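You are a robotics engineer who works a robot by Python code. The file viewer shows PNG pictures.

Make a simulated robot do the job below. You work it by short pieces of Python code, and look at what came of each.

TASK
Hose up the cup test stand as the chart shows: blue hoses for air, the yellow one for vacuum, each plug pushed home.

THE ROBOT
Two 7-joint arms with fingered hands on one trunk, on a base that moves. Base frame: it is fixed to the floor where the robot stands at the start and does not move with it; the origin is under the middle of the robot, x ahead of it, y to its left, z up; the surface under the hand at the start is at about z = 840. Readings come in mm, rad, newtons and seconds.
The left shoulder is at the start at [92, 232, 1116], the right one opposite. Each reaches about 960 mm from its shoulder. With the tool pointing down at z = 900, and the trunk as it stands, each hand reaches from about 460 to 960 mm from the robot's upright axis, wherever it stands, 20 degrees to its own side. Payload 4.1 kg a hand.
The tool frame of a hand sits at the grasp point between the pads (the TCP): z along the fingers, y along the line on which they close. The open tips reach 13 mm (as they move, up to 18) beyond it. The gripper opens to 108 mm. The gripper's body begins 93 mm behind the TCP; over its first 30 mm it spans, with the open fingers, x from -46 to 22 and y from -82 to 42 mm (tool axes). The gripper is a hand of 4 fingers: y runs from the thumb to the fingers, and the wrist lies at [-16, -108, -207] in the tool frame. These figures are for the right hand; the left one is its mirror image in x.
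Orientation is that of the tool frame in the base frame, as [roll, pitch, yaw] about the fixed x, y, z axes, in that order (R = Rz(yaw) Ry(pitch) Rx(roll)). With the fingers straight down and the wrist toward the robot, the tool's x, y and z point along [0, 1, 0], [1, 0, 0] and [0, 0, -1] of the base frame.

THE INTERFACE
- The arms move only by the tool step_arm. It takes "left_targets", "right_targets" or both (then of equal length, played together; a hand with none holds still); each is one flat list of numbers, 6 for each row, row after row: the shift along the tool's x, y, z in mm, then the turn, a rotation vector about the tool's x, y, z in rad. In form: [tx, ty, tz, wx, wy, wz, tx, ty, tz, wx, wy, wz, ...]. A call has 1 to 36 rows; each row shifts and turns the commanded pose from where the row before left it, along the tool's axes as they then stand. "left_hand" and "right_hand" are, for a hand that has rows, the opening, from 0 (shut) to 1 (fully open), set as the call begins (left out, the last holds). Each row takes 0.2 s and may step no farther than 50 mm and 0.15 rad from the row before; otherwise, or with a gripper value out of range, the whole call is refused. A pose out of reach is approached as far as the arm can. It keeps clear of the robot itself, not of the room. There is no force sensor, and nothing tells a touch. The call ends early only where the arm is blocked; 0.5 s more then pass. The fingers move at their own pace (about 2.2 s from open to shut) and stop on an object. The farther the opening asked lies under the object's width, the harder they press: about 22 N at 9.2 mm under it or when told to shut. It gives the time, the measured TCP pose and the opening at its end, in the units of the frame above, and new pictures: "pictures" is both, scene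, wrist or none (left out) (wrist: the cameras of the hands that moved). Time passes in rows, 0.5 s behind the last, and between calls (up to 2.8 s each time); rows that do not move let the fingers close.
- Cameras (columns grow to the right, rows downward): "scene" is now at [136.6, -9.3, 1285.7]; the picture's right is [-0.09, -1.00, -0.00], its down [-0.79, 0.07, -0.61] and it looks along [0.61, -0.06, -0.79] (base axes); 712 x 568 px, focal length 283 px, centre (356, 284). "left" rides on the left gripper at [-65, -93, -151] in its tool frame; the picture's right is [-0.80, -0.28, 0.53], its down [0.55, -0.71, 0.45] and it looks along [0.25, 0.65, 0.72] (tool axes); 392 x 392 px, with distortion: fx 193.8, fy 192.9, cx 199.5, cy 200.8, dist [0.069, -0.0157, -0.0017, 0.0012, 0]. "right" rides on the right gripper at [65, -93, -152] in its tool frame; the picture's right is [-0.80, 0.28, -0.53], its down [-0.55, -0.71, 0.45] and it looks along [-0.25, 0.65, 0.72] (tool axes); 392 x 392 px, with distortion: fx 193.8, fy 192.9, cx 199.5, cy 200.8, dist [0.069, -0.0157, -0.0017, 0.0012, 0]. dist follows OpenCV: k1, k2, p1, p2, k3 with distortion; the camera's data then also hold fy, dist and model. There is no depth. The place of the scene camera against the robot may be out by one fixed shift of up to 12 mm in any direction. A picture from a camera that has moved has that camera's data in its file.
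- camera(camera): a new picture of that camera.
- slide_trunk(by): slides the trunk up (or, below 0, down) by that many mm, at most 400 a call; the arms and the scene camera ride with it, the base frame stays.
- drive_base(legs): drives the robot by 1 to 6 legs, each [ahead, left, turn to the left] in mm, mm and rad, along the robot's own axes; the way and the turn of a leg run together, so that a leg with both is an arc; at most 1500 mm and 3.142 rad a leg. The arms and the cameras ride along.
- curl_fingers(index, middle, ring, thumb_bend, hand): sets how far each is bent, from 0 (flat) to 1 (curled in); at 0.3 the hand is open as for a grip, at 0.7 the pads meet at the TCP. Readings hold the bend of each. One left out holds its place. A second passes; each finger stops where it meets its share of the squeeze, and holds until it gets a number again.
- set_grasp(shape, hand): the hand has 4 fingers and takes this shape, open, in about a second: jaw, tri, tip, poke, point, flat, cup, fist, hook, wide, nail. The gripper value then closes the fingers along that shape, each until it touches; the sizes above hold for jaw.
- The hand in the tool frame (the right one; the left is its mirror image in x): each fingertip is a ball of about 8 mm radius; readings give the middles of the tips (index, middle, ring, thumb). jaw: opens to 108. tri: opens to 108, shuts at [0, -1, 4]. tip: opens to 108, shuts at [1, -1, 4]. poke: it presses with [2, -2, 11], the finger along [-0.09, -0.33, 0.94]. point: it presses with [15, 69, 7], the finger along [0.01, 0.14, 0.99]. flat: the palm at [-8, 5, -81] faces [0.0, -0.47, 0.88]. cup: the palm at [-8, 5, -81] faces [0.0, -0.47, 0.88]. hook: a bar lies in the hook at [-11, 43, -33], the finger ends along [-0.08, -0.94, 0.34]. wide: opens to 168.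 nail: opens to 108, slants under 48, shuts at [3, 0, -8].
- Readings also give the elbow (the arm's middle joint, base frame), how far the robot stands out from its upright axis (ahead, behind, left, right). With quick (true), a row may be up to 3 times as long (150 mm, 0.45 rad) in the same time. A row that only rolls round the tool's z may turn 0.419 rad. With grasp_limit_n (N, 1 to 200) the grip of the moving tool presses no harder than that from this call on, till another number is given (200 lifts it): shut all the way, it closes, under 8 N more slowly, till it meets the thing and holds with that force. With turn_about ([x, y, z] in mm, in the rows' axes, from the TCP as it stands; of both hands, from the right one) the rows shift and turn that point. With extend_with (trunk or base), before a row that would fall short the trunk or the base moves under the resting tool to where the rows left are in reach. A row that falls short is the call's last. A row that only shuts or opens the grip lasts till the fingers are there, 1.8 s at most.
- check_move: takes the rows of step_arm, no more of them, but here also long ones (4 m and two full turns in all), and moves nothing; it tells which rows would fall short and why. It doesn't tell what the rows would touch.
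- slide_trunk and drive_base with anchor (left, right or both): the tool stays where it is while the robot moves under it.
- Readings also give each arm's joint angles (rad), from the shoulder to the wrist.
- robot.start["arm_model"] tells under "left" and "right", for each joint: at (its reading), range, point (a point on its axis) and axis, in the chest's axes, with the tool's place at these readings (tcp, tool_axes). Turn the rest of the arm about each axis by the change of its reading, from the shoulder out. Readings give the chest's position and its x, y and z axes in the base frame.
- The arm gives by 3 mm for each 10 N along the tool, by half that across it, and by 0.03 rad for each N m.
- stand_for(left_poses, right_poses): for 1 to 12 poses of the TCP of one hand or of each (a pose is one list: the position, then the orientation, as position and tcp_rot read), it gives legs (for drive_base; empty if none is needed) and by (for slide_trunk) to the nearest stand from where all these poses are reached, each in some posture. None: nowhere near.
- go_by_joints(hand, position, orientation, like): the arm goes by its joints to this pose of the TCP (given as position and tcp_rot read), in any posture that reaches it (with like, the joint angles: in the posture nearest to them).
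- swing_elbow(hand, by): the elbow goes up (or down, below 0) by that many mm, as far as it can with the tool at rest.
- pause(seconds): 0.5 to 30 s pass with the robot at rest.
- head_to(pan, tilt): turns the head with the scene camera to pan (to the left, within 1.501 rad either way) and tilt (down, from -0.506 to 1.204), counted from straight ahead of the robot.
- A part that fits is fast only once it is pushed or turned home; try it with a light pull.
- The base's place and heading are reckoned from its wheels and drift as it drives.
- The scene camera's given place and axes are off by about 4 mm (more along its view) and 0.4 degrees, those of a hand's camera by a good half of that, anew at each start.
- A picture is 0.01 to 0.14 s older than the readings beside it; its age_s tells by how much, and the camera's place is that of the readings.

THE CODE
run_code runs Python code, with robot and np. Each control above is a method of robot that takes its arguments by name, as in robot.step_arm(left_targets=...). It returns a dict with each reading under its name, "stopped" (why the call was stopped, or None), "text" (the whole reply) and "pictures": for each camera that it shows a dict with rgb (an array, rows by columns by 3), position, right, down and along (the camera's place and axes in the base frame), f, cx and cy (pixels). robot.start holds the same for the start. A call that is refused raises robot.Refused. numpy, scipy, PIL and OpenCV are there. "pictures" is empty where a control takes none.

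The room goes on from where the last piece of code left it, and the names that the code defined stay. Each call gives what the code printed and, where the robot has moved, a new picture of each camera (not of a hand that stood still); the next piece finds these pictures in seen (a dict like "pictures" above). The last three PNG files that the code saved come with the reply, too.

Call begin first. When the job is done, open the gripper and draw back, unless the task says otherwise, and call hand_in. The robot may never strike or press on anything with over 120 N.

Request:
begin()

```text
The code runs in /workdir/runs/start0.
t: 0.0
left_position: [596.0, 68.0, 1201.2]
left_tcp_rot: [-3.139, -0.003, 1.572]
left_finger_gap: 107.4
left_shape: jaw
left_bend: [0.3, 0.3, 0.3, 0.3]
left_fingertips: [[-9.0, 61.0, 4.4], [9.4, 62.2, 3.4], [27.9, 61.6, 0.0], [7.9, -61.0, 2.4]]
left_joint angles: [1.646, 0.764, -0.716, 1.951, 1.304, -2.014, 1.367]
left_elbow: [441.9, 360.9, 1208.3]
right_position: [455.7, -498.9, 1150.5]
right_tcp_rot: [-3.141, -0.001, 1.571]
right_finger_gap: 107.7
right_shape: jaw
right_bend: [0.3, 0.3, 0.3, 0.3]
right_fingertips: [[8.8, 61.1, 4.5], [-10.0, 61.7, 4.2], [-28.2, 61.9, -0.5], [-7.6, -60.6, 2.8]]
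right_joint angles: [0.393, 2.564, -0.675, 1.843, -0.436, 0.721, 2.74]
right_elbow: [13.2, -465.0, 1396.3]
trunk travel left (down, up): [-600.0, 340.0]
robot x, y, heading: [1.7, -2.2, 0.003]
stands out: [677.0, 289.0, 438.0, 628.0]
chest position: [3.1, -1.3, 1092.8]
chest axes: [[1.0, 0.0, -0.0031], [0.0, 1.0, 0.0013], [0.0031, -0.0013, 1.0]]
head pan, tilt: [-0.093, 0.911]
at 0 s; pictures: scene, right, left
```

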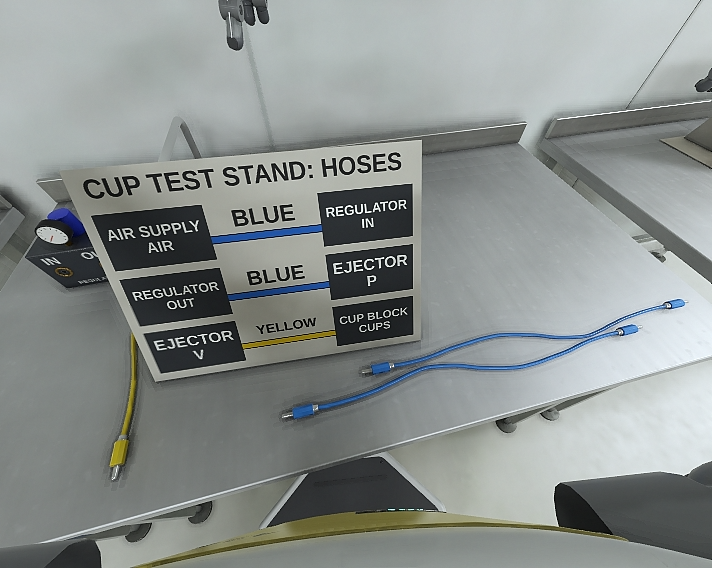

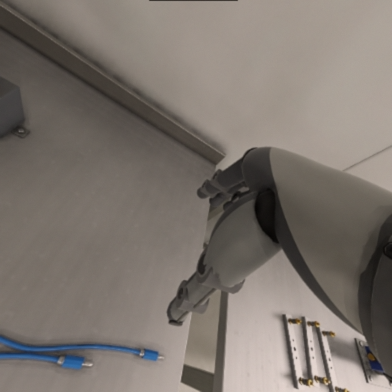

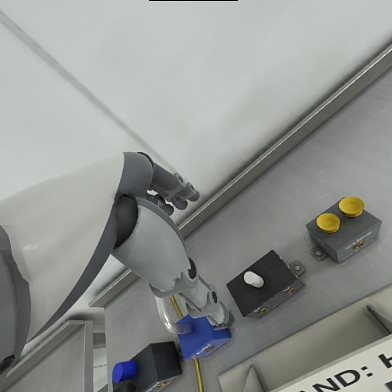

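```python
import numpy as np, cv2
from PIL import Image
print(robot.start.keys())
for k,v in robot.start['pictures'].items():
    print(k,{a:(b if a!='rgb' else b.shape) for a,b in v.items()})
print(robot.start['arm_model'])
def save(p,name,s=2,crop=None):
    im=p['rgb'] if isinstance(p,dict) else p
    if crop: im=im[crop[1]:crop[3],crop[0]:crop[2]]
    im=cv2.resize(np.ascontiguousarray(im),None,fx=s,fy=s,interpolation=cv2.INTER_CUBIC)
    Image.fromarray(im).save(name)
P=robot.start['pictures']
save(P['scene'],'a.png',2);save(P['left'],'b.png',3);save(P['right'],'c.png',3)
```

```text
dict_keys(['stopped', 'text', 't', 'left_position', 'left_tcp_rot', 'left_finger_gap', 'left_shape', 'left_bend', 'left_fingertips', 'left_joint angles', 'left_elbow', 'right_position', 'right_tcp_rot', 'right_finger_gap', 'right_shape', 'right_bend', 'right_fingertips', 'right_joint angles', 'right_elbow', 'trunk travel left (down, up)', 'robot x, y, heading', 'stands out', 'chest position', 'chest axes', 'head pan, tilt', 'pictures', 'arm_model'])
scene {'position': array([ 136.6,   -9.3, 1285.7]), 'right': array([-0.092 , -0.9958, -0.001 ]), 'down': array([-0.7883,  0.0735, -0.6109]), 'along': array([ 0.6083, -0.0554, -0.7917]), 'f': 282.6, 'cx': 356.0, 'cy': 284.0, 'age_s': 0.037, 'rgb': (568, 712, 3)}
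right {'position': array([ 362.8, -434.7, 1303. ]), 'right': array([ 0.2835, -0.7984,  0.5312]), 'down': array([-0.7059, -0.5487, -0.448 ]), 'along': array([ 0.6491, -0.2479, -0.7192]), 'f': 193.8, 'cx': 199.5, 'cy': 200.8, 'fy': 192.9, 'dist': array([ 0.069 , -0.0157, -0.0017,  0.0012,  0.    ]), 'model': 'radial', 'age_s': 0.022, 'rgb': (392, 392, 3)}
left {'position': array([ 504. ,    4.7, 1353.2]), 'right': array([-0.2838, -0.798 , -0.5318]), 'down': array([-0.7068,  0.5488, -0.4463]), 'along': array([ 0.648 ,  0.2492, -0.7197]), 'f': 193.8, 'cx': 199.5, 'cy': 200.8, 'fy': 192.9, 'dist': array([ 0.069 , -0.0157, -0.0017,  0.0012,  0.    ]), 'model': 'radial', 'age_s': 0.023, 'rgb': (392, 392, 3)}
{'left': {'at': [1.64654, 0.76358, -0.71628, 1.95145, 1.30289, -2.01376, 1.36659], 'range': [[-1.15192, 2.96706], [-0.40143, 2.56563], [-2.56563, 2.56563], [0.03491, 2.51327], [-2.86234, 2.86234], [-2.00713, 2.00713], [-3.00197, 3.00197]], 'point': [[66.7, 167.1, 0.3], [88.3, 233.8, 22.6], [190.6, 280.6, 45.5], [436.9, 364.9, 116.7], [453.7, 274.2, 177.1], [478.9, 89.0, 317.5], [512.3, 88.9, 273.8]], 'axis': [[0.0009, -0.9557, -0.2943], [-0.0786, -0.2935, 0.9527], [-0.8913, -0.4074, -0.199], [0.3884, -0.4596, -0.7987], [0.1139, 0.884, -0.4533], [-0.779, -0.2038, -0.593], [-0.6059, 0.0011, 0.7955]], 'slides': [False, False, False, False, False, False, False], 'tcp': [588.2, 72.5, 111.1], 'tool_axes': [[-0.0001, 1.0, -0.0015], [1.0, 0.0001, 0.0051], [0.0051, -0.0015, -1.0]]}, 'right': {'at': [0.39322, 2.56354, -0.67527, 1.84237, -0.43598, 0.72152, 2.74052], 'range': [[-1.15192, 2.96706], [-0.40143, 2.56563], [-2.56563, 2.56563], [0.03491, 2.51327], [-2.86234, 2.86234], [-2.00713, 2.00713], [-3.00197, 3.00197]], 'point': [[66.6, -164.3, 0.7], [75.0, -237.4, 2.4], [46.6, -301.7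, 93.3], [8.9, -465.1, 304.7], [108.2, -513.0, 304.4], [339.2, -511.0, 268.3], [372.4, -511.1, 224.5]], 'axis': [[-0.0009, -0.955, 0.2967], [-0.9226, -0.1137, -0.3687], [-0.2471, -0.5598, 0.7909], [0.3454, 0.7117, 0.6117], [0.9384, -0.2585, -0.2291], [0.311, 0.9209, 0.2348], [0.6053, -0.0015, -0.796]], 'slides': [False, False, False, False, False, False, False], 'tcp': [448.3, -495.2, 61.7], 'tool_axes': [[0.0003, 1.0, -0.0017], [1.0, -0.0002, 0.0044], [0.0044, -0.0017, -1.0]]}}
at 0 s; pictures: a.png, b.png, c.png
```

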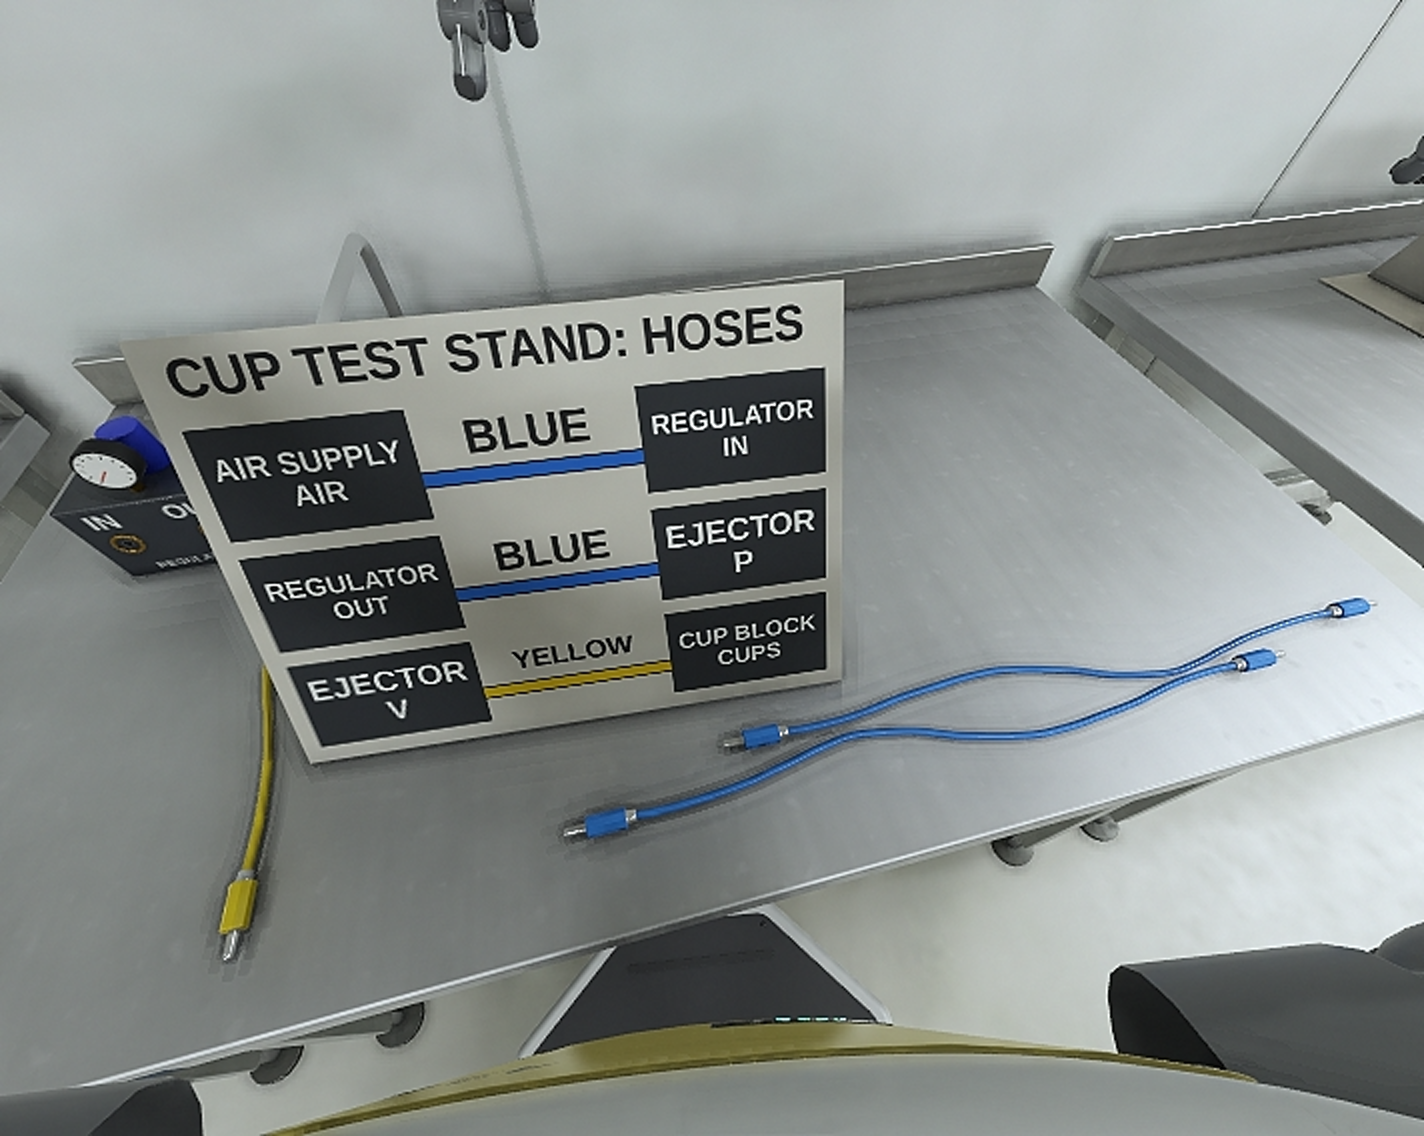

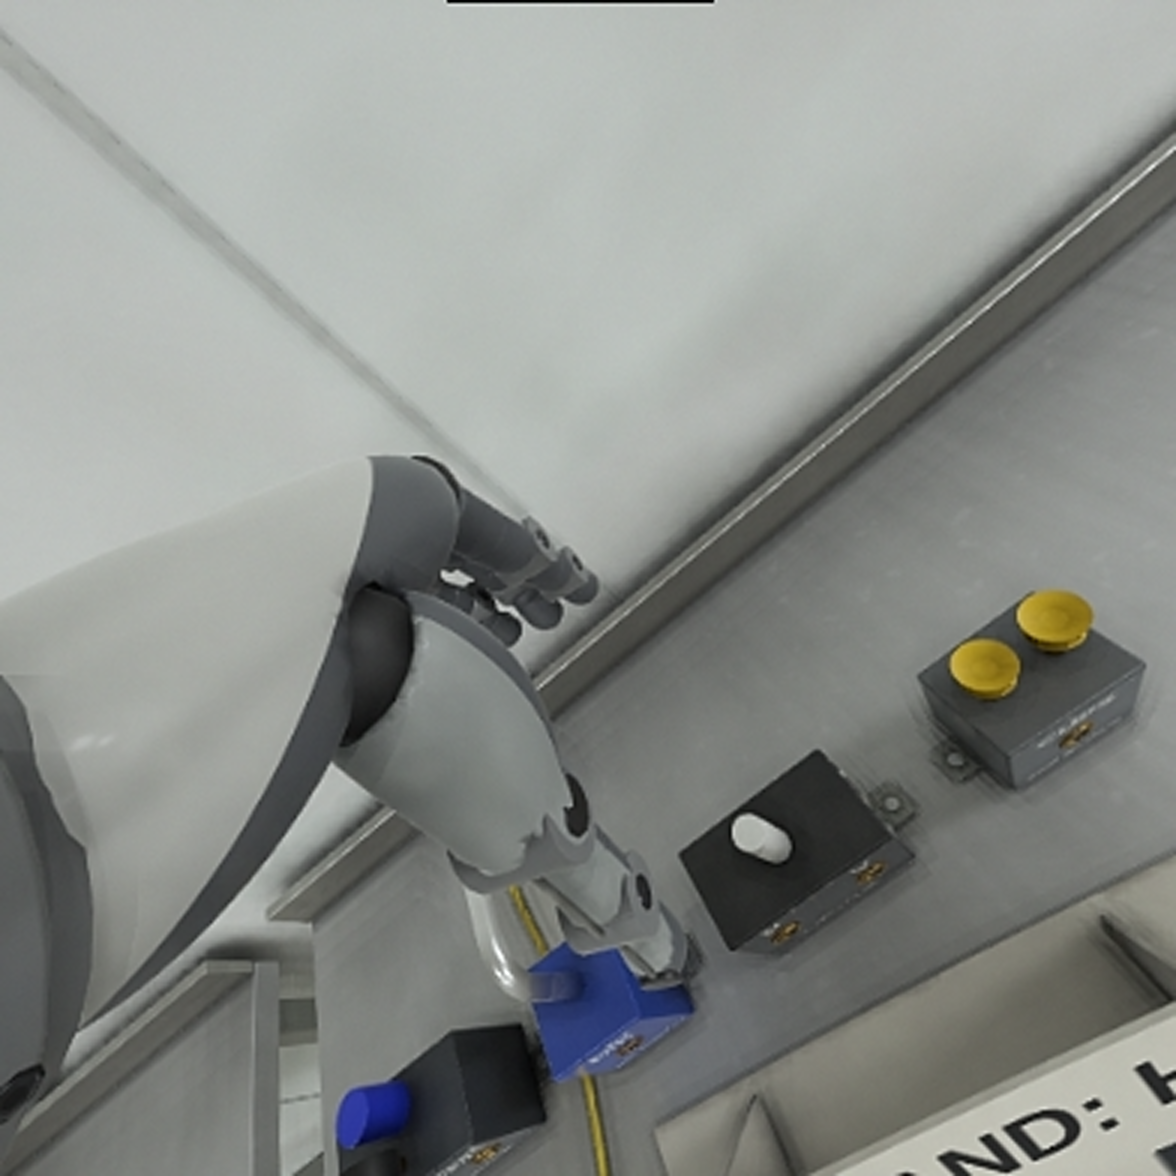

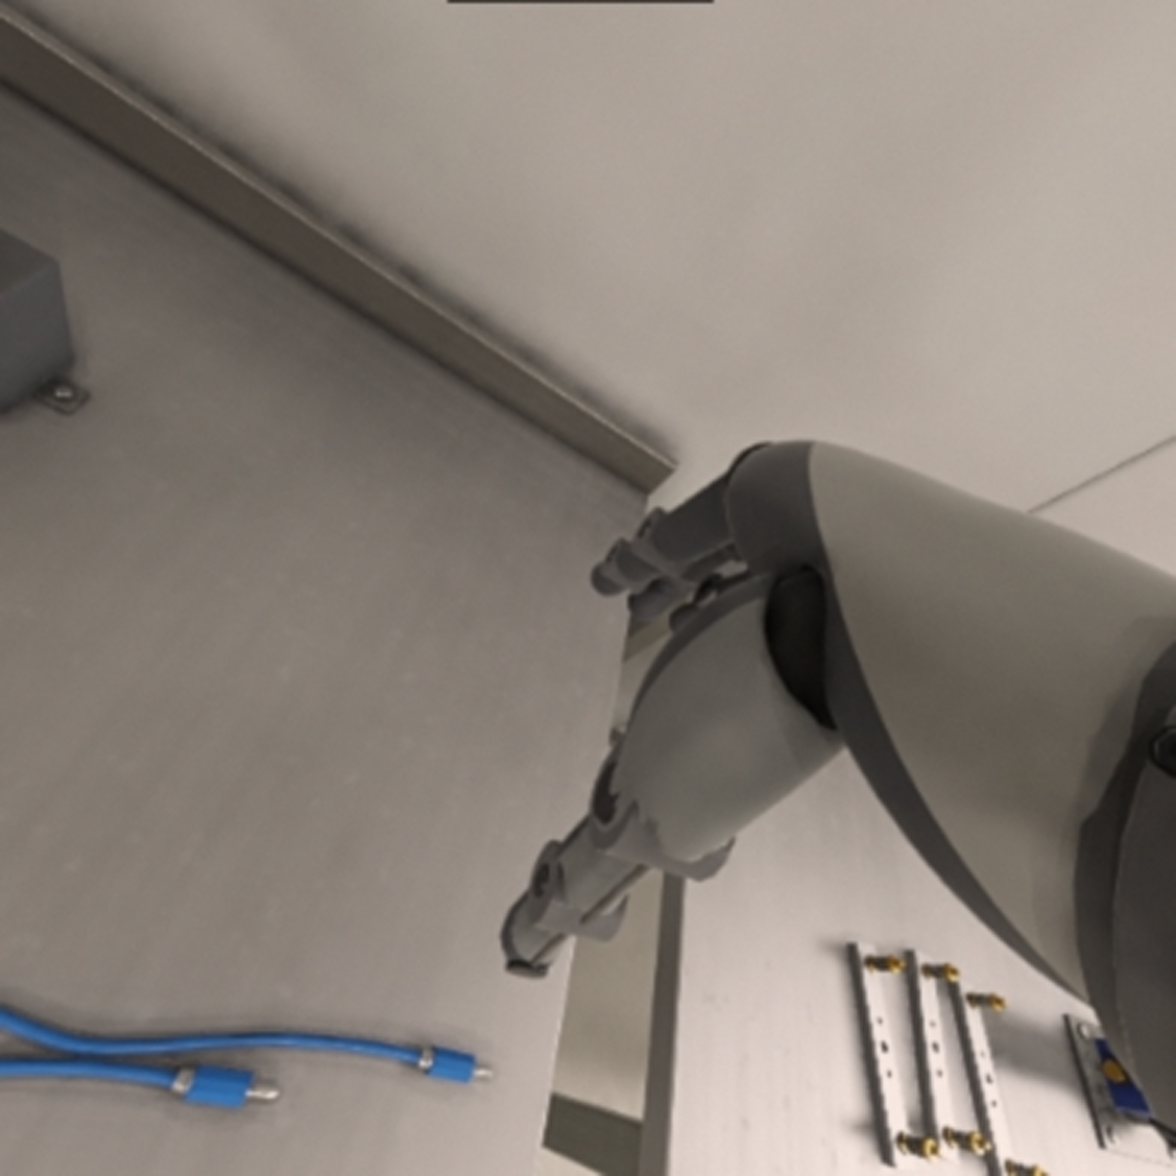

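```python
from scipy.spatial.transform import Rotation as Rot
np.set_printoptions(precision=3,suppress=True,linewidth=160)
def ray(p,u,v):
    if 'dist' in p and p.get('dist') is not None:
        K=np.array([[p['f'],0,p['cx']],[0,p['fy'],p['cy']],[0,0,1.]])
        x,y=cv2.undistortPoints(np.array([[[u,v]]],float),K,np.array(p['dist'],float))[0,0]
    else:
        x=(u-p['cx'])/p['f'];y=(v-p['cy'])/p['f']
    d=np.array(p['along'])+x*np.array(p['right'])+y*np.array(p['down'])
    return np.array(p['position'],float),d/np.linalg.norm(d)
def onz(p,u,v,z=840):
    o,d=ray(p,u,v);return o+d*(z-o[2])/d[2]
def proj(p,X):
    X=np.atleast_2d(np.array(X,float))-p['position']
    c=np.stack([X@p['right'],X@p['down'],X@p['along']],1)
    x=c[:,0]/c[:,2];y=c[:,1]/c[:,2]
    if 'dist' in p and p.get('dist') is not None:
        k1,k2,p1,p2,k3=p['dist'];r2=x*x+y*y;g=1+k1*r2+k2*r2**2+k3*r2**3
        x,y=x*g+2*p1*x*y+p2*(r2+2*x*x),y*g+p1*(r2+2*y*y)+2*p2*x*y
        return np.stack([p['f']*x+p['cx'],p['fy']*y+p['cy']],1)
    return np.stack([p['f']*x+p['cx'],p['f']*y+p['cy']],1)
def tri(obs):
    A=np.zeros((3,3));b=np.zeros(3);rs=[]
    for p,u,v in obs:
        o,d=ray(p,u,v);M=np.eye(3)-np.outer(d,d);A+=M;b+=M@o;rs.append((o,M))
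    X=np.linalg.solve(A,b)
    return X,[round(float(np.linalg.norm(M@(X-o))),1) for o,M in rs]
S0=P['scene']
for n,(u,v) in dict(chartBL=(311,763),chartBR=(841,682),yplug=(236,905),ytip=(228,960),b1=(607,823),b2=(762,737),b1e=(1257,660),b2e=(1353,607),edge1=(80,1085),edge2=(1424,703),backR=(1038,288),regBL=(135,576)).items():
    print(n,onz(S0,u/2,v/2))
L0=P['left']
for n,(u,v) in dict(cupbl=(1012,787),cupbr=(1135,712),ejbl=(752,960),ejbr=(912,858),chartbase=(655,1128),back=(560,718),back2=(1176,200)).items():
    print(n,onz(L0,u/3,v/3))
r=robot.slide_trunk(by=300);print(r['text'])
```

```text
chartBL [315.279 291.67  840.   ]
chartBR [ 345.195 -139.752  840.   ]
yplug [219.85  309.825 840.   ]
ytip [188.104 302.006 840.   ]
b1 [249.258  58.677 840.   ]
b2 [303.295 -64.879 840.   ]
b1e [ 332.082 -510.728  840.   ]
b2e [ 376.57  -638.988  840.   ]
edge1 [133.33  362.393 840.   ]
edge2 [ 280.969 -622.769  840.   ]
backR [ 997.493 -615.698  840.   ]
regBL [521.933 527.235 840.   ]
cupbl [602.429 -49.475 840.   ]
cupbr [ 612.914 -138.187  840.   ]
ejbl [571.748 175.784 840.   ]
ejbr [588.14   33.714 840.   ]
chartbase [505.904 294.731 840.   ]
back [852.867 277.646 840.   ]
back2 [ 972.392 -466.746  840.   ]
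t: 4.2
left_position: [596.1, 69.1, 1499.7]
left_tcp_rot: [-3.138, -0.003, 1.572]
left_finger_gap: 107.4
left_shape: jaw
left_bend: [0.3, 0.3, 0.3, 0.3]
left_fingertips: [[-9.0, 61.0, 4.4], [9.4, 62.2, 3.4], [27.9, 61.6, 0.0], [7.9, -61.0, 2.4]]
left_joint angles: [1.651, 0.764, -0.716, 1.948, 1.307, -2.016, 1.365]
left_elbow: [442.7, 363.3, 1507.1]
right_position: [456.1, -499.0, 1450.0]
right_tcp_rot: [-3.14, -0.002, 1.571]
right_finger_gap: 107.7
right_shape: jaw
right_bend: [0.3, 0.3, 0.3, 0.3]
right_fingertips: [[8.8, 61.1, 4.5], [-10.0, 61.7, 4.2], [-28.2, 61.9, -0.5], [-7.6, -60.6, 2.8]]
right_joint angles: [0.393, 2.566, -0.675, 1.838, -0.429, 0.728, 2.737]
right_elbow: [13.2, -466.1, 1694.1]
trunk travel left (down, up): [-900.0, 40.0]
robot x, y, heading: [1.7, -2.2, 0.003]
stands out: [678.0, 289.0, 437.0, 629.0]
chest position: [4.8, -1.2, 1390.0]
chest axes: [[1.0, 0.0, -0.0033], [0.0, 1.0, 0.0014], [0.0033, -0.0014, 1.0]]
head pan, tilt: [-0.093, 0.911]
at 4 s; pictures: scene, right, left
```

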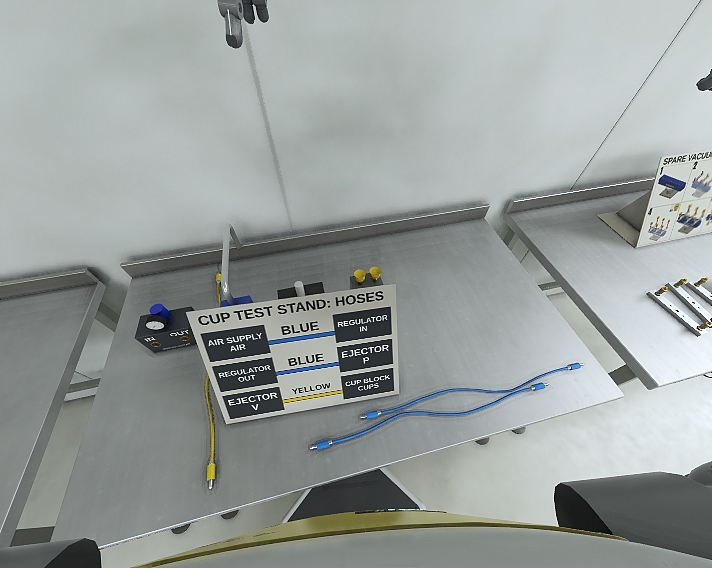

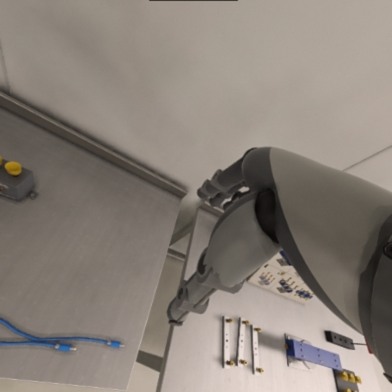

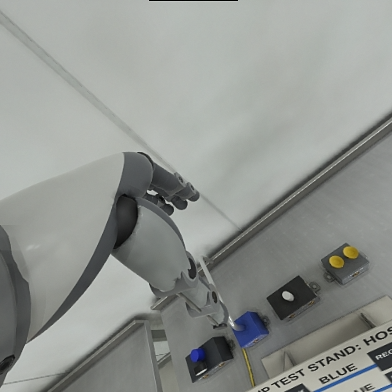

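```python
S1=seen['scene'];L1=seen['left'];R1=seen['right']
save(S1,'a.png',4,(110,200,450,510));save(L1,'b.png',5,(150,220,392,392))
print({a:b for a,b in S1.items() if a!='rgb'})
```

```text
{'position': array([ 137.9,   -9.9, 1583.2]), 'right': array([-0.092, -0.996, -0.001]), 'down': array([-0.788,  0.073, -0.611]), 'along': array([ 0.608, -0.055, -0.792]), 'f': 282.6, 'cx': 356.0, 'cy': 284.0, 'age_s': 0.039}
at 4 s; pictures: a.png, b.png
```

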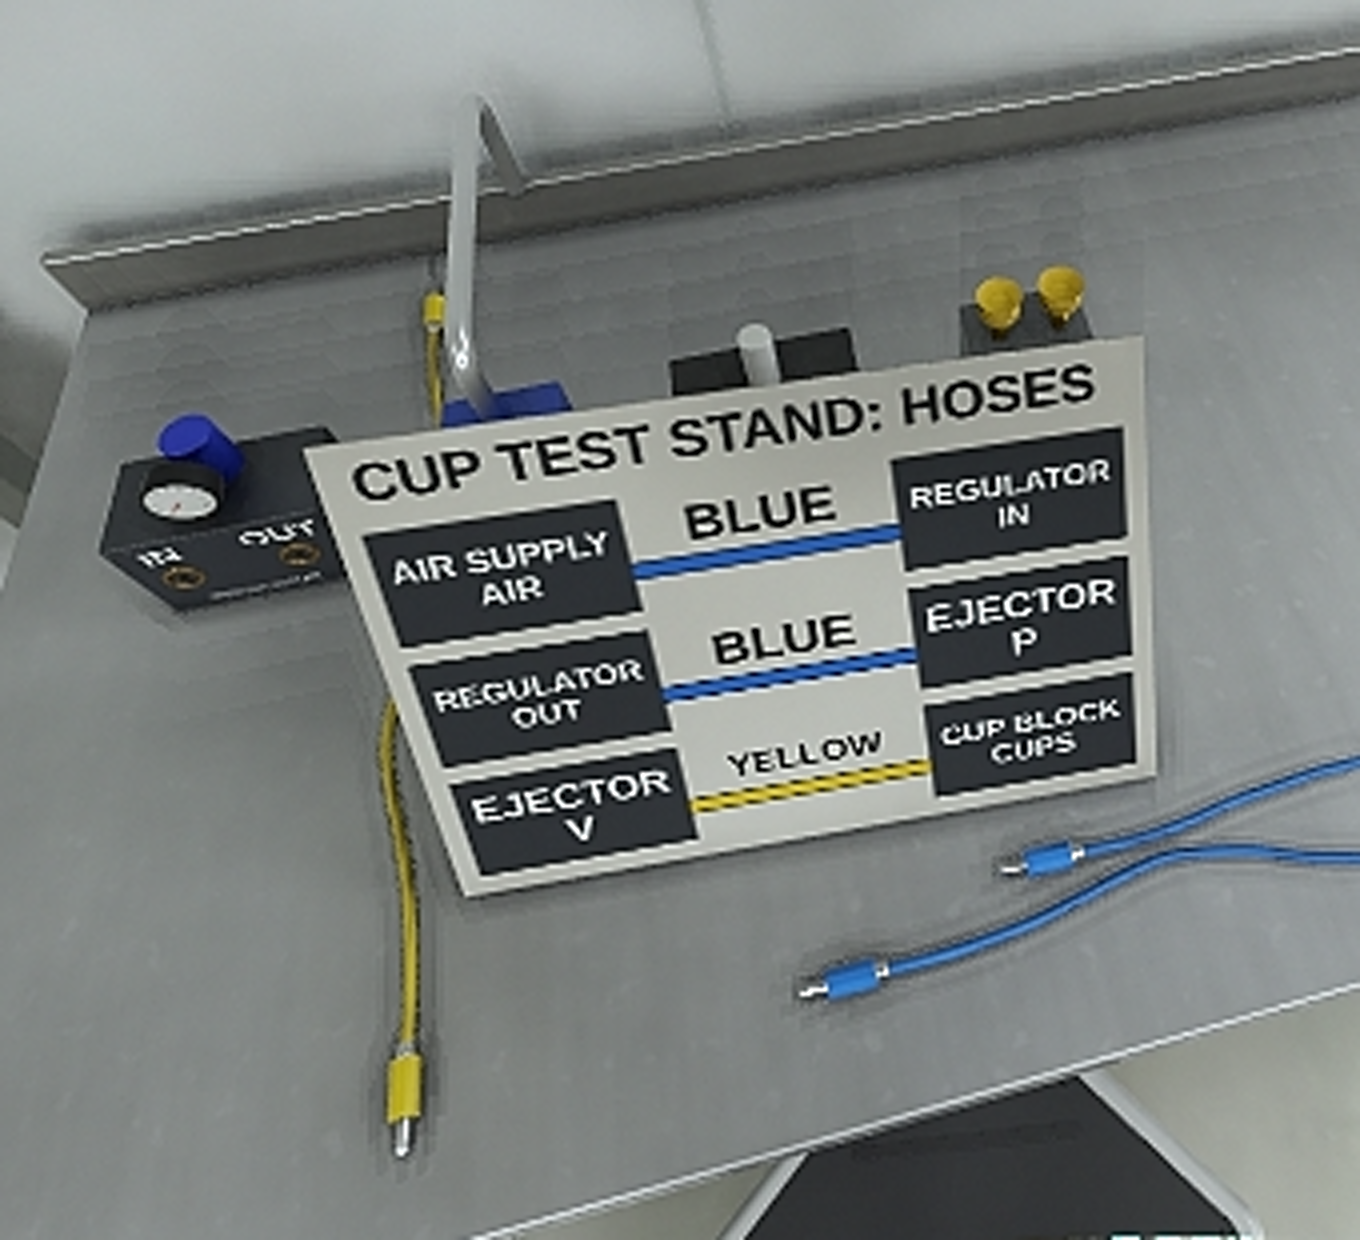

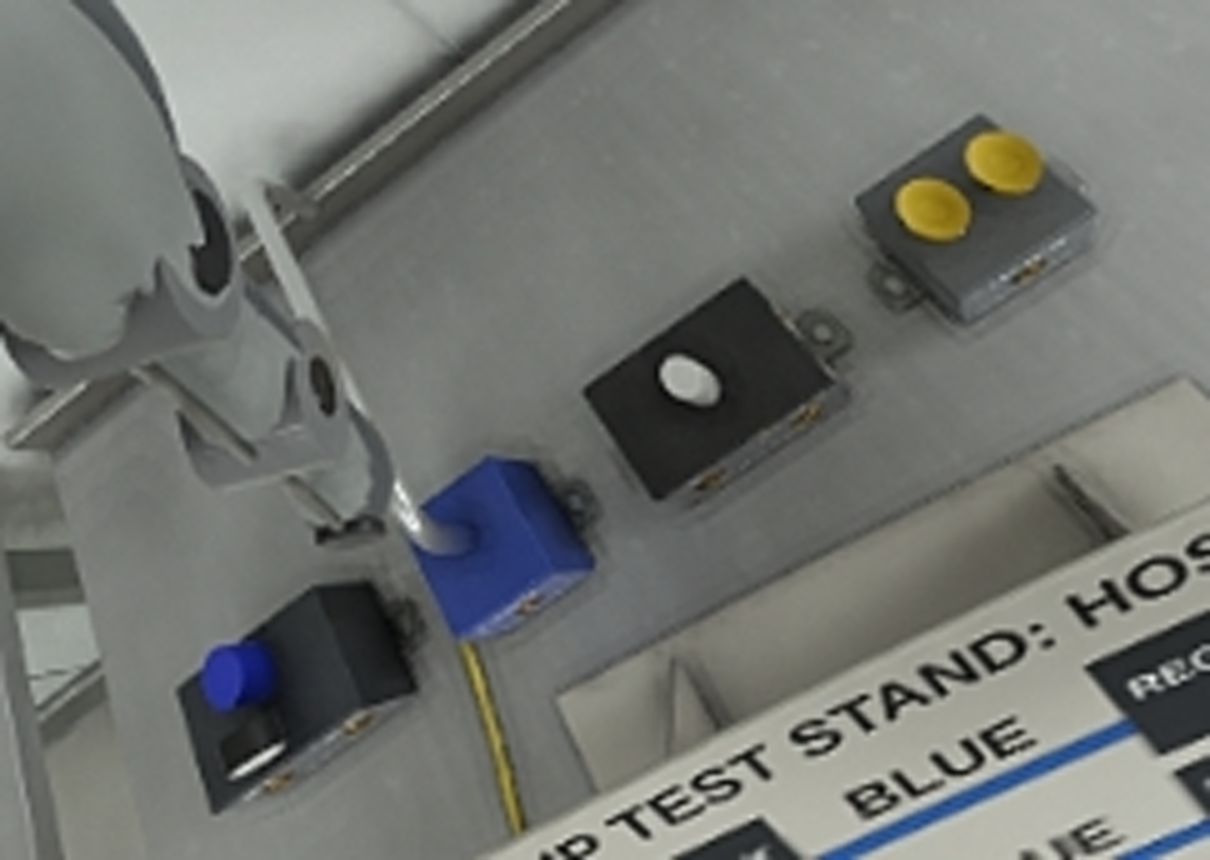

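```python
def s0(u,v):return (S0,u/2-.25,v/2-.25)
def s1(u,v):return (S1,110+u/4-.375,200+v/4-.375)
def l0(u,v):return (L0,u/3-.33,v/3-.33)
def l1(u,v):return (L1,150+u/5-.4,220+v/5-.4)
for n,o in dict(chTL=[s0(122,341),s1(305,449)],chTR=[s0(843,280),s1(1143,336)],chBL=[s0(311,763),s1(467,895)],chBR=[s0(841,682),s1(1156,775)],
  regIN=[s0(128,544),s1(183,577)],regTL=[s0(50,513),s1(100,552)],regBL=[s0(135,576),s1(178,612)],
  ytip=[s0(229,960),s1(402,1156)],b1tip=[s0(565,831),s1(797,993)],b2tip=[s0(723,744),s1(1000,870)],
  pipetop=[s0(355,240),s1(473,100)],
  cupTFL=[l0(1006,757),l1(957,300)],cupTFR=[l0(1145,665),l1(1097,208)],cupTBL=[l0(919,677),l1(855,203)],cupport=[l0(1075,737),l1(1028,272)],
  ejTFL=[l0(731,950),l1(655,499)],ejTBL=[l0(680,855),l1(584,392)],ejTBR=[l0(817,750),l1(745,278)],ejp1=[l0(783,932),l1(708,485)],ejp2=[l0(870,871),l1(806,413)],
  air=[l0(628,1047),l1(529,603)],regout=[l0(486,1155),l1(357,724),s1(299,553)],regin=[l1(278,783),s0(128,544),s1(183,577)],
  baseL=[l0(655,1128),l1(557,692)],cup1=[l0(985,668),l1(933,208),s1(998,297)],cup2=[l0(1055,618),l1(1005,160),s1(1061,286)],sil=[l0(752,831),l1(680,376),s1(754,335)]).items():
    print(n,*tri(o))
print(onz(*l1(1185,377)),onz(*l1(557,692)),onz(*s1(434,308),z=848))
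```

```text
chTL [ 461.925  295.003 1112.217] [0.1, 0.1]
chTR [ 492.124 -125.292 1113.191] [0.0, 0.0]
chBL [311.905 283.57  851.911] [1.1, 1.1]
chBR [ 346.409 -138.78   839.553] [0.9, 0.9]
regIN [518.341 492.335 890.708] [0.6, 0.6]
regTL [514.715 515.862 938.117] [0.7, 0.7]
regBL [514.427 516.357 849.622] [0.2, 0.2]
ytip [187.606 293.983 851.066] [0.5, 0.5]
b1tip [244.855  88.233 847.485] [0.4, 0.4]
b2tip [298.852 -32.518 845.485] [0.3, 0.3]
pipetop [ 835.195  318.281 1015.312] [2.5, 2.5]
cupTFL [597.408 -46.357 945.211] [0.2, 0.2]
cupTFR [ 612.363 -133.204  934.142] [0.1, 0.1]
cupTBL [661.023 -37.176 944.241] [1.1, 1.1]
cupport [603.205 -90.121 893.989] [0.1, 0.1]
ejTFL [570.855 160.622 920.09 ] [0.7, 0.7]
ejTBL [635.29  168.148 927.405] [1.1, 1.1]
ejTBR [650.684  41.893 941.459] [0.3, 0.3]
ejp1 [571.018 132.246 889.662] [2.3, 2.3]
ejp2 [582.337  58.326 896.345] [0.5, 0.5]
air [550.747 273.44  886.728] [0.3, 0.3]
regout [529.873 418.973 885.917] [3.6, 0.8, 3.6]
regin [516.864 488.665 892.493] [3.0, 1.7, 1.7]
baseL [506.752 294.797 840.919] [0.2, 0.2]
cup1 [634.522 -64.08  981.019] [0.6, 0.5, 0.3]
cup2 [ 641.827 -108.308  978.947] [0.8, 0.2, 0.7]
sil [611.157  99.501 986.87 ] [3.7, 1.2, 2.6]
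[ 537.389 -122.607  840.   ] [506.919 295.125 840.   ] [776.521 396.384 848.   ]
at 4 s; pictures: none, as the robot has not moved
```

```python
import time
ST=dict(r)
def upd(r):
    global ST
    for k,v in r.items():
        if k not in('pictures',): ST[k]=v
    if r.get('stopped'): print('STOPPED:',r['stopped'])
    return r
def pose(h):
    return np.array(ST[h+'_position'],float),Rot.from_euler('xyz',ST[h+'_tcp_rot']).as_matrix()
def rows_between(p0,R0,p1,R1,step=40,astep=0.12,nmin=1):
    rv=Rot.from_matrix(R0.T@R1).as_rotvec()
    n=int(max(nmin,np.ceil(np.linalg.norm(p1-p0)/step),np.ceil(np.linalg.norm(rv)/astep)))
    rows=[];R=R0
    for i in range(n):
        rows.append(list(R.T@((p1-p0)/n))+list(rv/n));R=R@Rot.from_rotvec(rv/n).as_matrix()
    return rows
def path_rows(h,wps,step=40,astep=0.12):
    p,R=pose(h);rows=[]
    for w in wps:
        p1=p if w[0] is None else np.array(w[0],float);R1=R if w[1] is None else w[1]
        rows+=rows_between(p,R,p1,R1,step,astep);p,R=p1,R1
    return rows
def flat(rows):return [float(x) for r in rows for x in r]
def run_rows(h,rows,**kw):
    for i in range(0,len(rows),36):
        r=upd(robot.step_arm(**{h+'_targets':flat(rows[i:i+36])},**kw))
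        if r.get('stopped'):break
    return r
def go(h,p=None,R=None,step=40,astep=0.12,**kw):
    r=run_rows(h,path_rows(h,[(p,R)],step,astep),**kw);return r
def chk(h,wps):
    p,R=pose(h);rows=[]
    for w in wps:
        p1=p if w[0] is None else np.array(w[0],float);R1=R if w[1] is None else w[1]
        rows+=rows_between(p,R,p1,R1,2000,1.0);p,R=p1,R1
    return robot.check_move(**{h+'_targets':flat(rows)})['text']
def show(h):
    p,R=pose(h);print(h,'p',p,'rpy',np.array(ST[h+'_tcp_rot']),'gap',ST[h+'_finger_gap'],'q',ST[h+'_joint angles'],'elb',ST[h+'_elbow'],'chest',ST['chest position'])
def cam(c):
    return robot.camera(camera=c)['pictures'][c]
AM=robot.start['arm_model']
def fk(h,q,chest=None,axes=None):
    m=AM[h];R=np.eye(3);t=np.zeros(3);pts=[]
    for i in range(7):
        a=np.array(m['axis'][i]);pt=np.array(m['point'][i]);a=a/np.linalg.norm(a)
        pts.append(R@pt+t)
        Ri=Rot.from_rotvec(a*(q[i]-m['at'][i])).as_matrix()
        t=R@(pt-Ri@pt)+t;R=R@Ri
    p=R@np.array(m['tcp'])+t;Rt=R@np.array(m['tool_axes']).T
    C=np.array(ST['chest position'] if chest is None else chest,float);A=np.array(ST['chest axes'] if axes is None else axes).T
    return A@p+C,A@Rt,np.array(pts)@A.T+C
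for h in('left','right'):
    p,R,pts=fk(h,ST[h+'_joint angles']);print(p,pose(h)[0]);print(R-pose(h)[1]);print(pts);print((pts-p)@R)
    print(np.linalg.norm(np.diff(pts,axis=0),axis=1))
```

```text
[ 592.893   71.409 1501.125] [ 596.1   69.1 1499.7]
[[ 0.001  0.     0.004]
 [ 0.    -0.001 -0.002]
 [-0.002  0.004 -0.   ]]
[[  71.501  165.9   1390.314]
 [  93.167  232.54  1412.728]
 [ 195.485  279.214 1435.803]
 [ 441.783  363.195 1507.393]
 [ 458.768  272.538 1567.807]
 [ 484.518   87.302 1708.061]
 [ 517.722   87.33  1664.211]]
[[  94.372 -521.465  110.625]
 [ 161.043 -499.78    88.32 ]
 [ 207.743 -397.442   65.376]
 [ 291.807 -151.09    -5.94 ]
 [ 201.237 -134.072  -66.476]
 [  16.202 -108.247 -206.985]
 [  16.164  -75.069 -163.114]]
[ 73.571 114.804 269.889 110.259 233.766  55.003]
[ 452.936 -496.672 1451.706] [ 456.1 -499.  1450. ]
[[ 0.001  0.     0.002]
 [ 0.    -0.001  0.   ]
 [ 0.     0.002 -0.   ]]
[[  71.402 -165.501 1390.25 ]
 [  79.803 -238.604 1391.818]
 [  51.635 -302.797 1482.866]
 [  14.464 -465.971 1694.536]
 [ 113.6   -514.211 1694.357]
 [ 344.675 -513.225 1658.69 ]
 [ 377.695 -513.172 1614.753]]
[[ 330.656 -381.852   62.108]
 [ 257.565 -373.385   60.374]
 [ 193.553 -401.471  -30.831]
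 [  30.83  -438.437 -242.889]
 [ -17.314 -339.256 -242.792]
 [ -16.184 -108.189 -207.056]
 [ -16.199  -75.181 -163.109]]
[ 73.601 114.909 269.836 110.25  233.814  54.961]
at 4 s; pictures: none, as the robot has not moved
```

```python
def frame(z,y):
    z=np.array(z,float);z/=np.linalg.norm(z);y=np.array(y,float);y=y-z*(y@z);y/=np.linalg.norm(y);return np.stack([np.cross(y,z),y,z],1)
CAMP={'right':np.array([65,-93,-152.]),'left':np.array([-65,-93,-151.])}
R=frame([0.1,0.6,-0.8],[0.3,0.8,0.6]);p=np.array([450,-420,1110.])-R@CAMP['right'];print(p,R)
print(chk('right',[([500,-420,1250],R),(p,R)]))
```

```text
[ 553.569 -278.142 1038.392] [[-0.953  0.285  0.1  ]
 [ 0.286  0.749  0.597]
 [ 0.095  0.598 -0.796]]
every row is in reach
right fingertips at the last pose, as now bent (base frame): [[561.0, -226.0, 1074.0], [580.0, -231.0, 1073.0], [596.0, -239.0, 1074.0], [542.0, -324.0, 1001.0]]
at 4 s; pictures: scene
```

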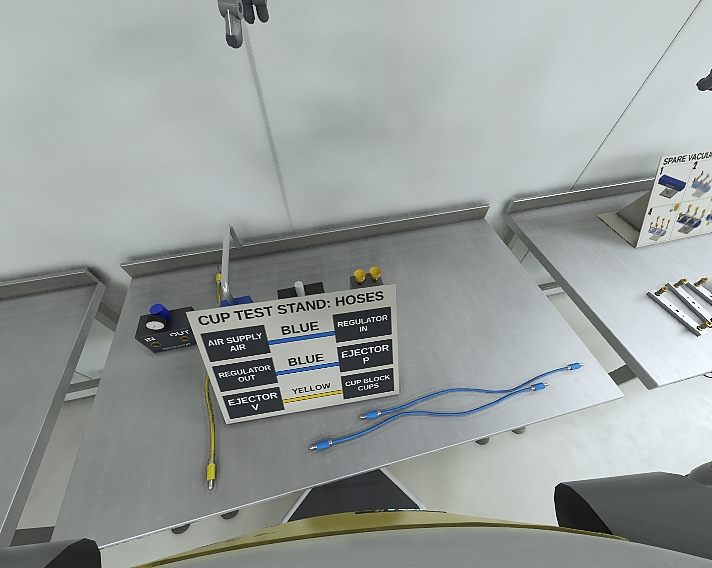

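```python
run_rows('right',path_rows('right',[([500,-420,1250],R),(p,R)]));show('right')
R2=cam('right');save(R2,'a.png',3);S2=cam('scene');save(S2,'b.png',2)
```

```text
right p [ 550.9 -277.3 1040.3] rpy [ 2.503 -0.097  2.846] gap 107.7 q [0.784, 1.312, -1.536, 1.613, 0.227, 0.799, 0.841] elb [246.1, -578.2, 1333.4] chest [5.7, -2.5, 1392.6]
at 9 s; pictures: scene, right, a.png, b.png
```

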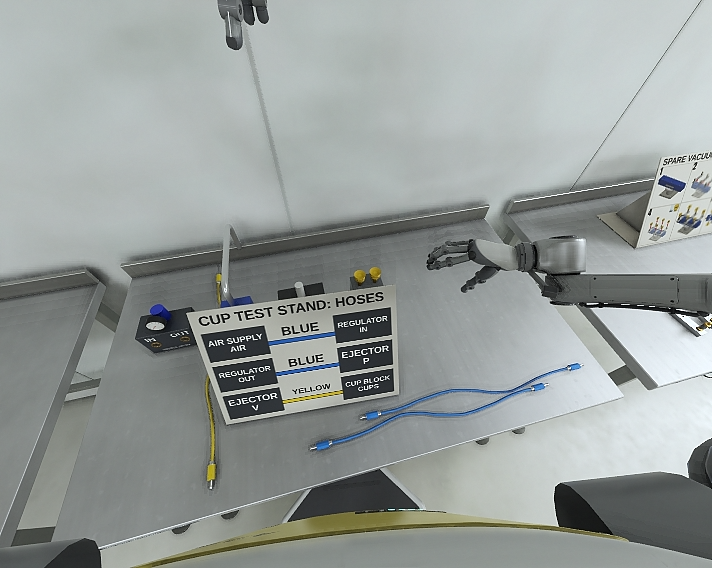

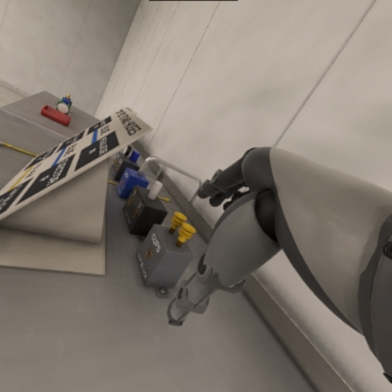

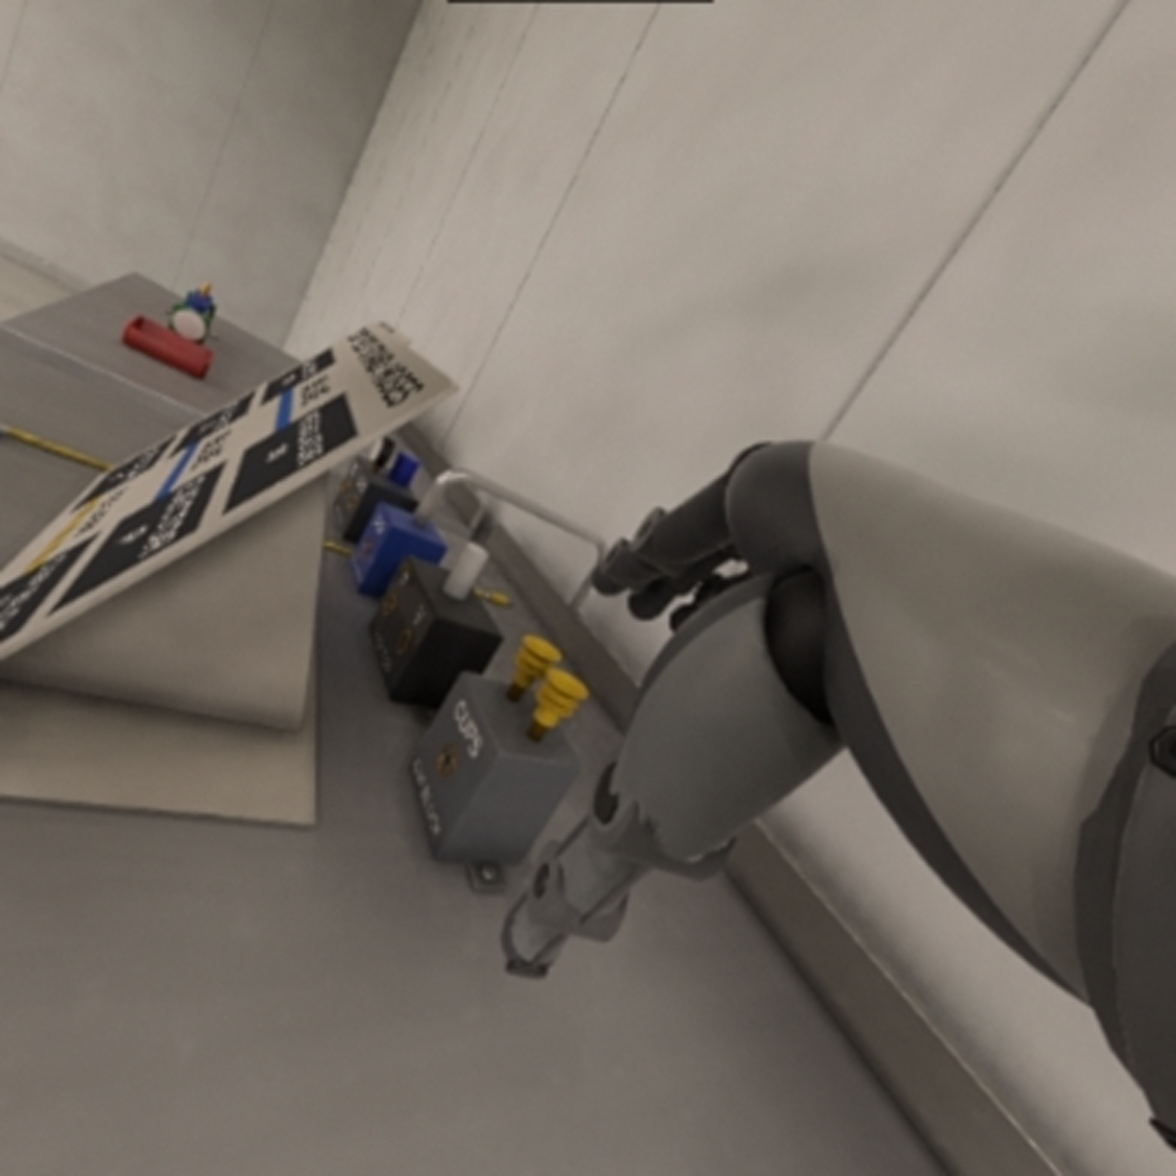

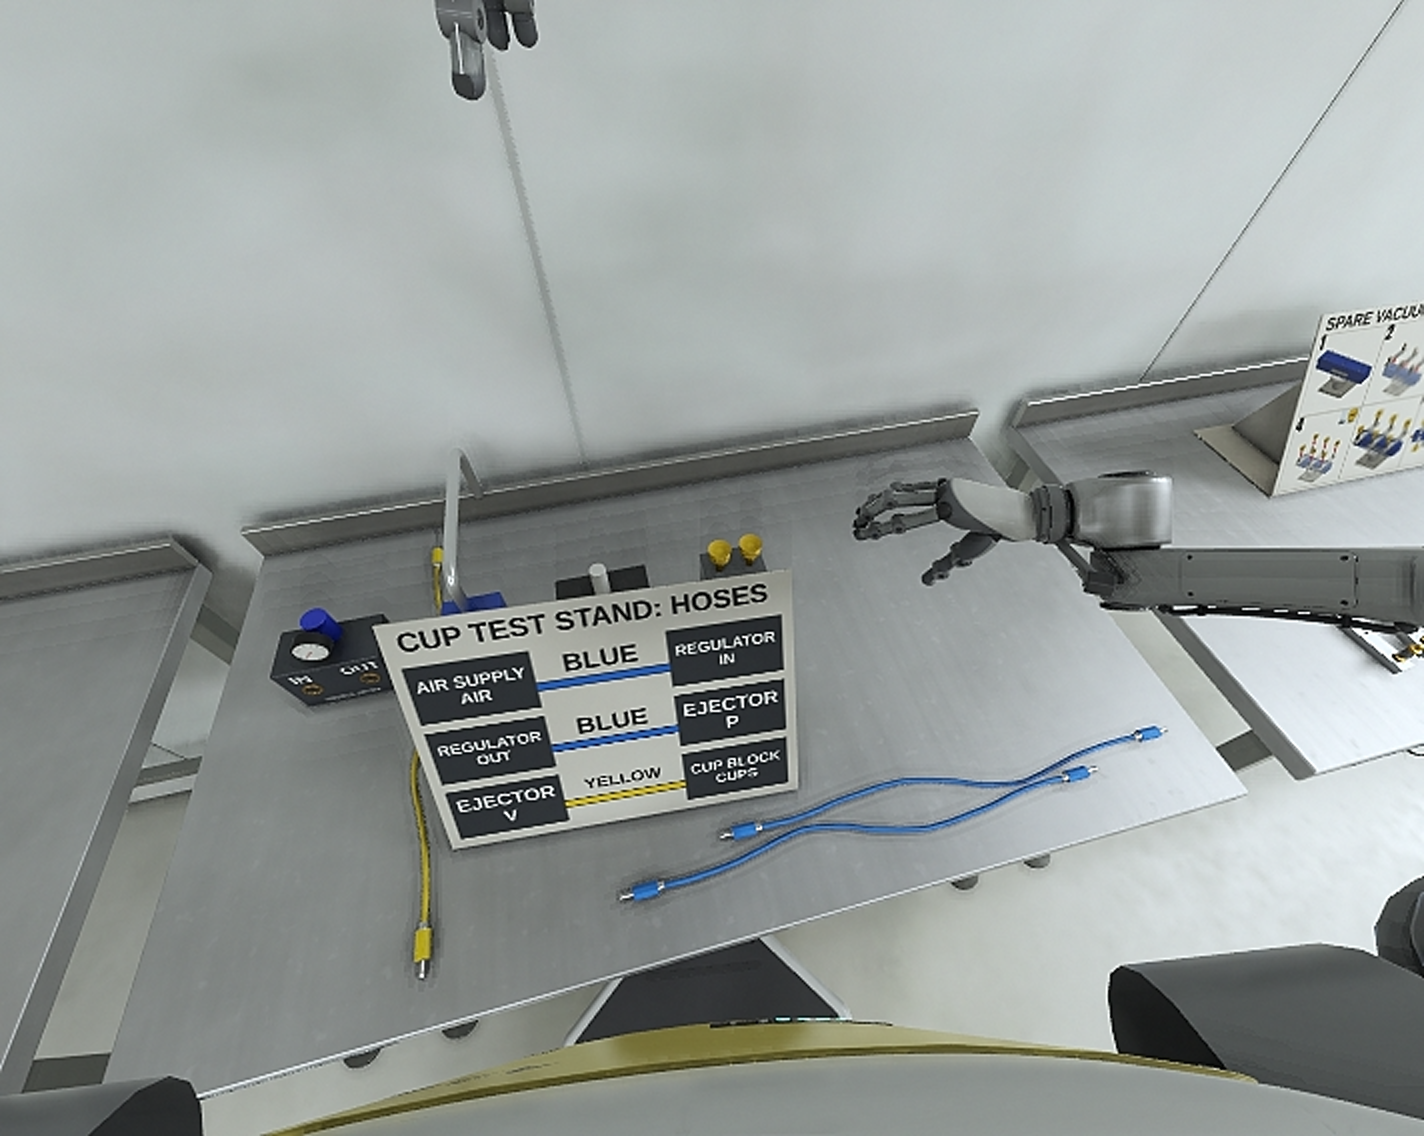

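```python
def r2(u,v):return (R2,u/3-.33,v/3-.33)
print('baseR',onz(*r2(316,825),z=842),'ribfoot',onz(*r2(298,730),z=843), 'ribfront',onz(*r2(0,686),z=843))
print('TR',*tri([s0(843,280),s1(1143,336),r2(459,385)]))
print('TL',*tri([s0(122,341),s1(305,449),r2(383,321)]))
print('cups',*tri([l0(1075,737),l1(1028,272),r2(447,761)]))
print('ej2',*tri([l0(870,871),l1(806,413),r2(404,641)]))
print('ej1',*tri([l0(783,932),l1(708,485),r2(391,602)]))
print('air',*tri([l0(628,1047),l1(529,603),r2(367,552)]))
print('ribs',onz(*l1(678,652),z=843),onz(*l1(1058,466),z=843),onz(*l0(755,1096),z=843),onz(*l0(1103,916),z=843))
save(R2,'a.png',10,(105,135,205,300))
```

```text
baseR [ 538.582 -123.038  842.   ] ribfoot [519.754 -38.993 843.   ] ribfront [374.309 -59.539 843.   ]
TR [ 495.917 -126.643 1108.346] [2.7, 0.2, 2.6]
TL [ 467.337  298.877 1109.122] [0.9, 2.8, 2.8]
cups [605.002 -91.84  883.722] [0.6, 0.6, 0.1]
ej2 [582.741  59.387 886.919] [1.5, 0.3, 1.8]
ej1 [571.387 132.741 887.314] [2.2, 2.4, 0.2]
air [552.039 277.746 876.97 ] [1.1, 1.2, 1.1]
ribs [503.586 209.07  843.   ] [520.825 -39.716 843.   ] [502.327 211.18  843.   ] [522.488 -41.083 843.   ]
at 9 s; pictures: a.png
```

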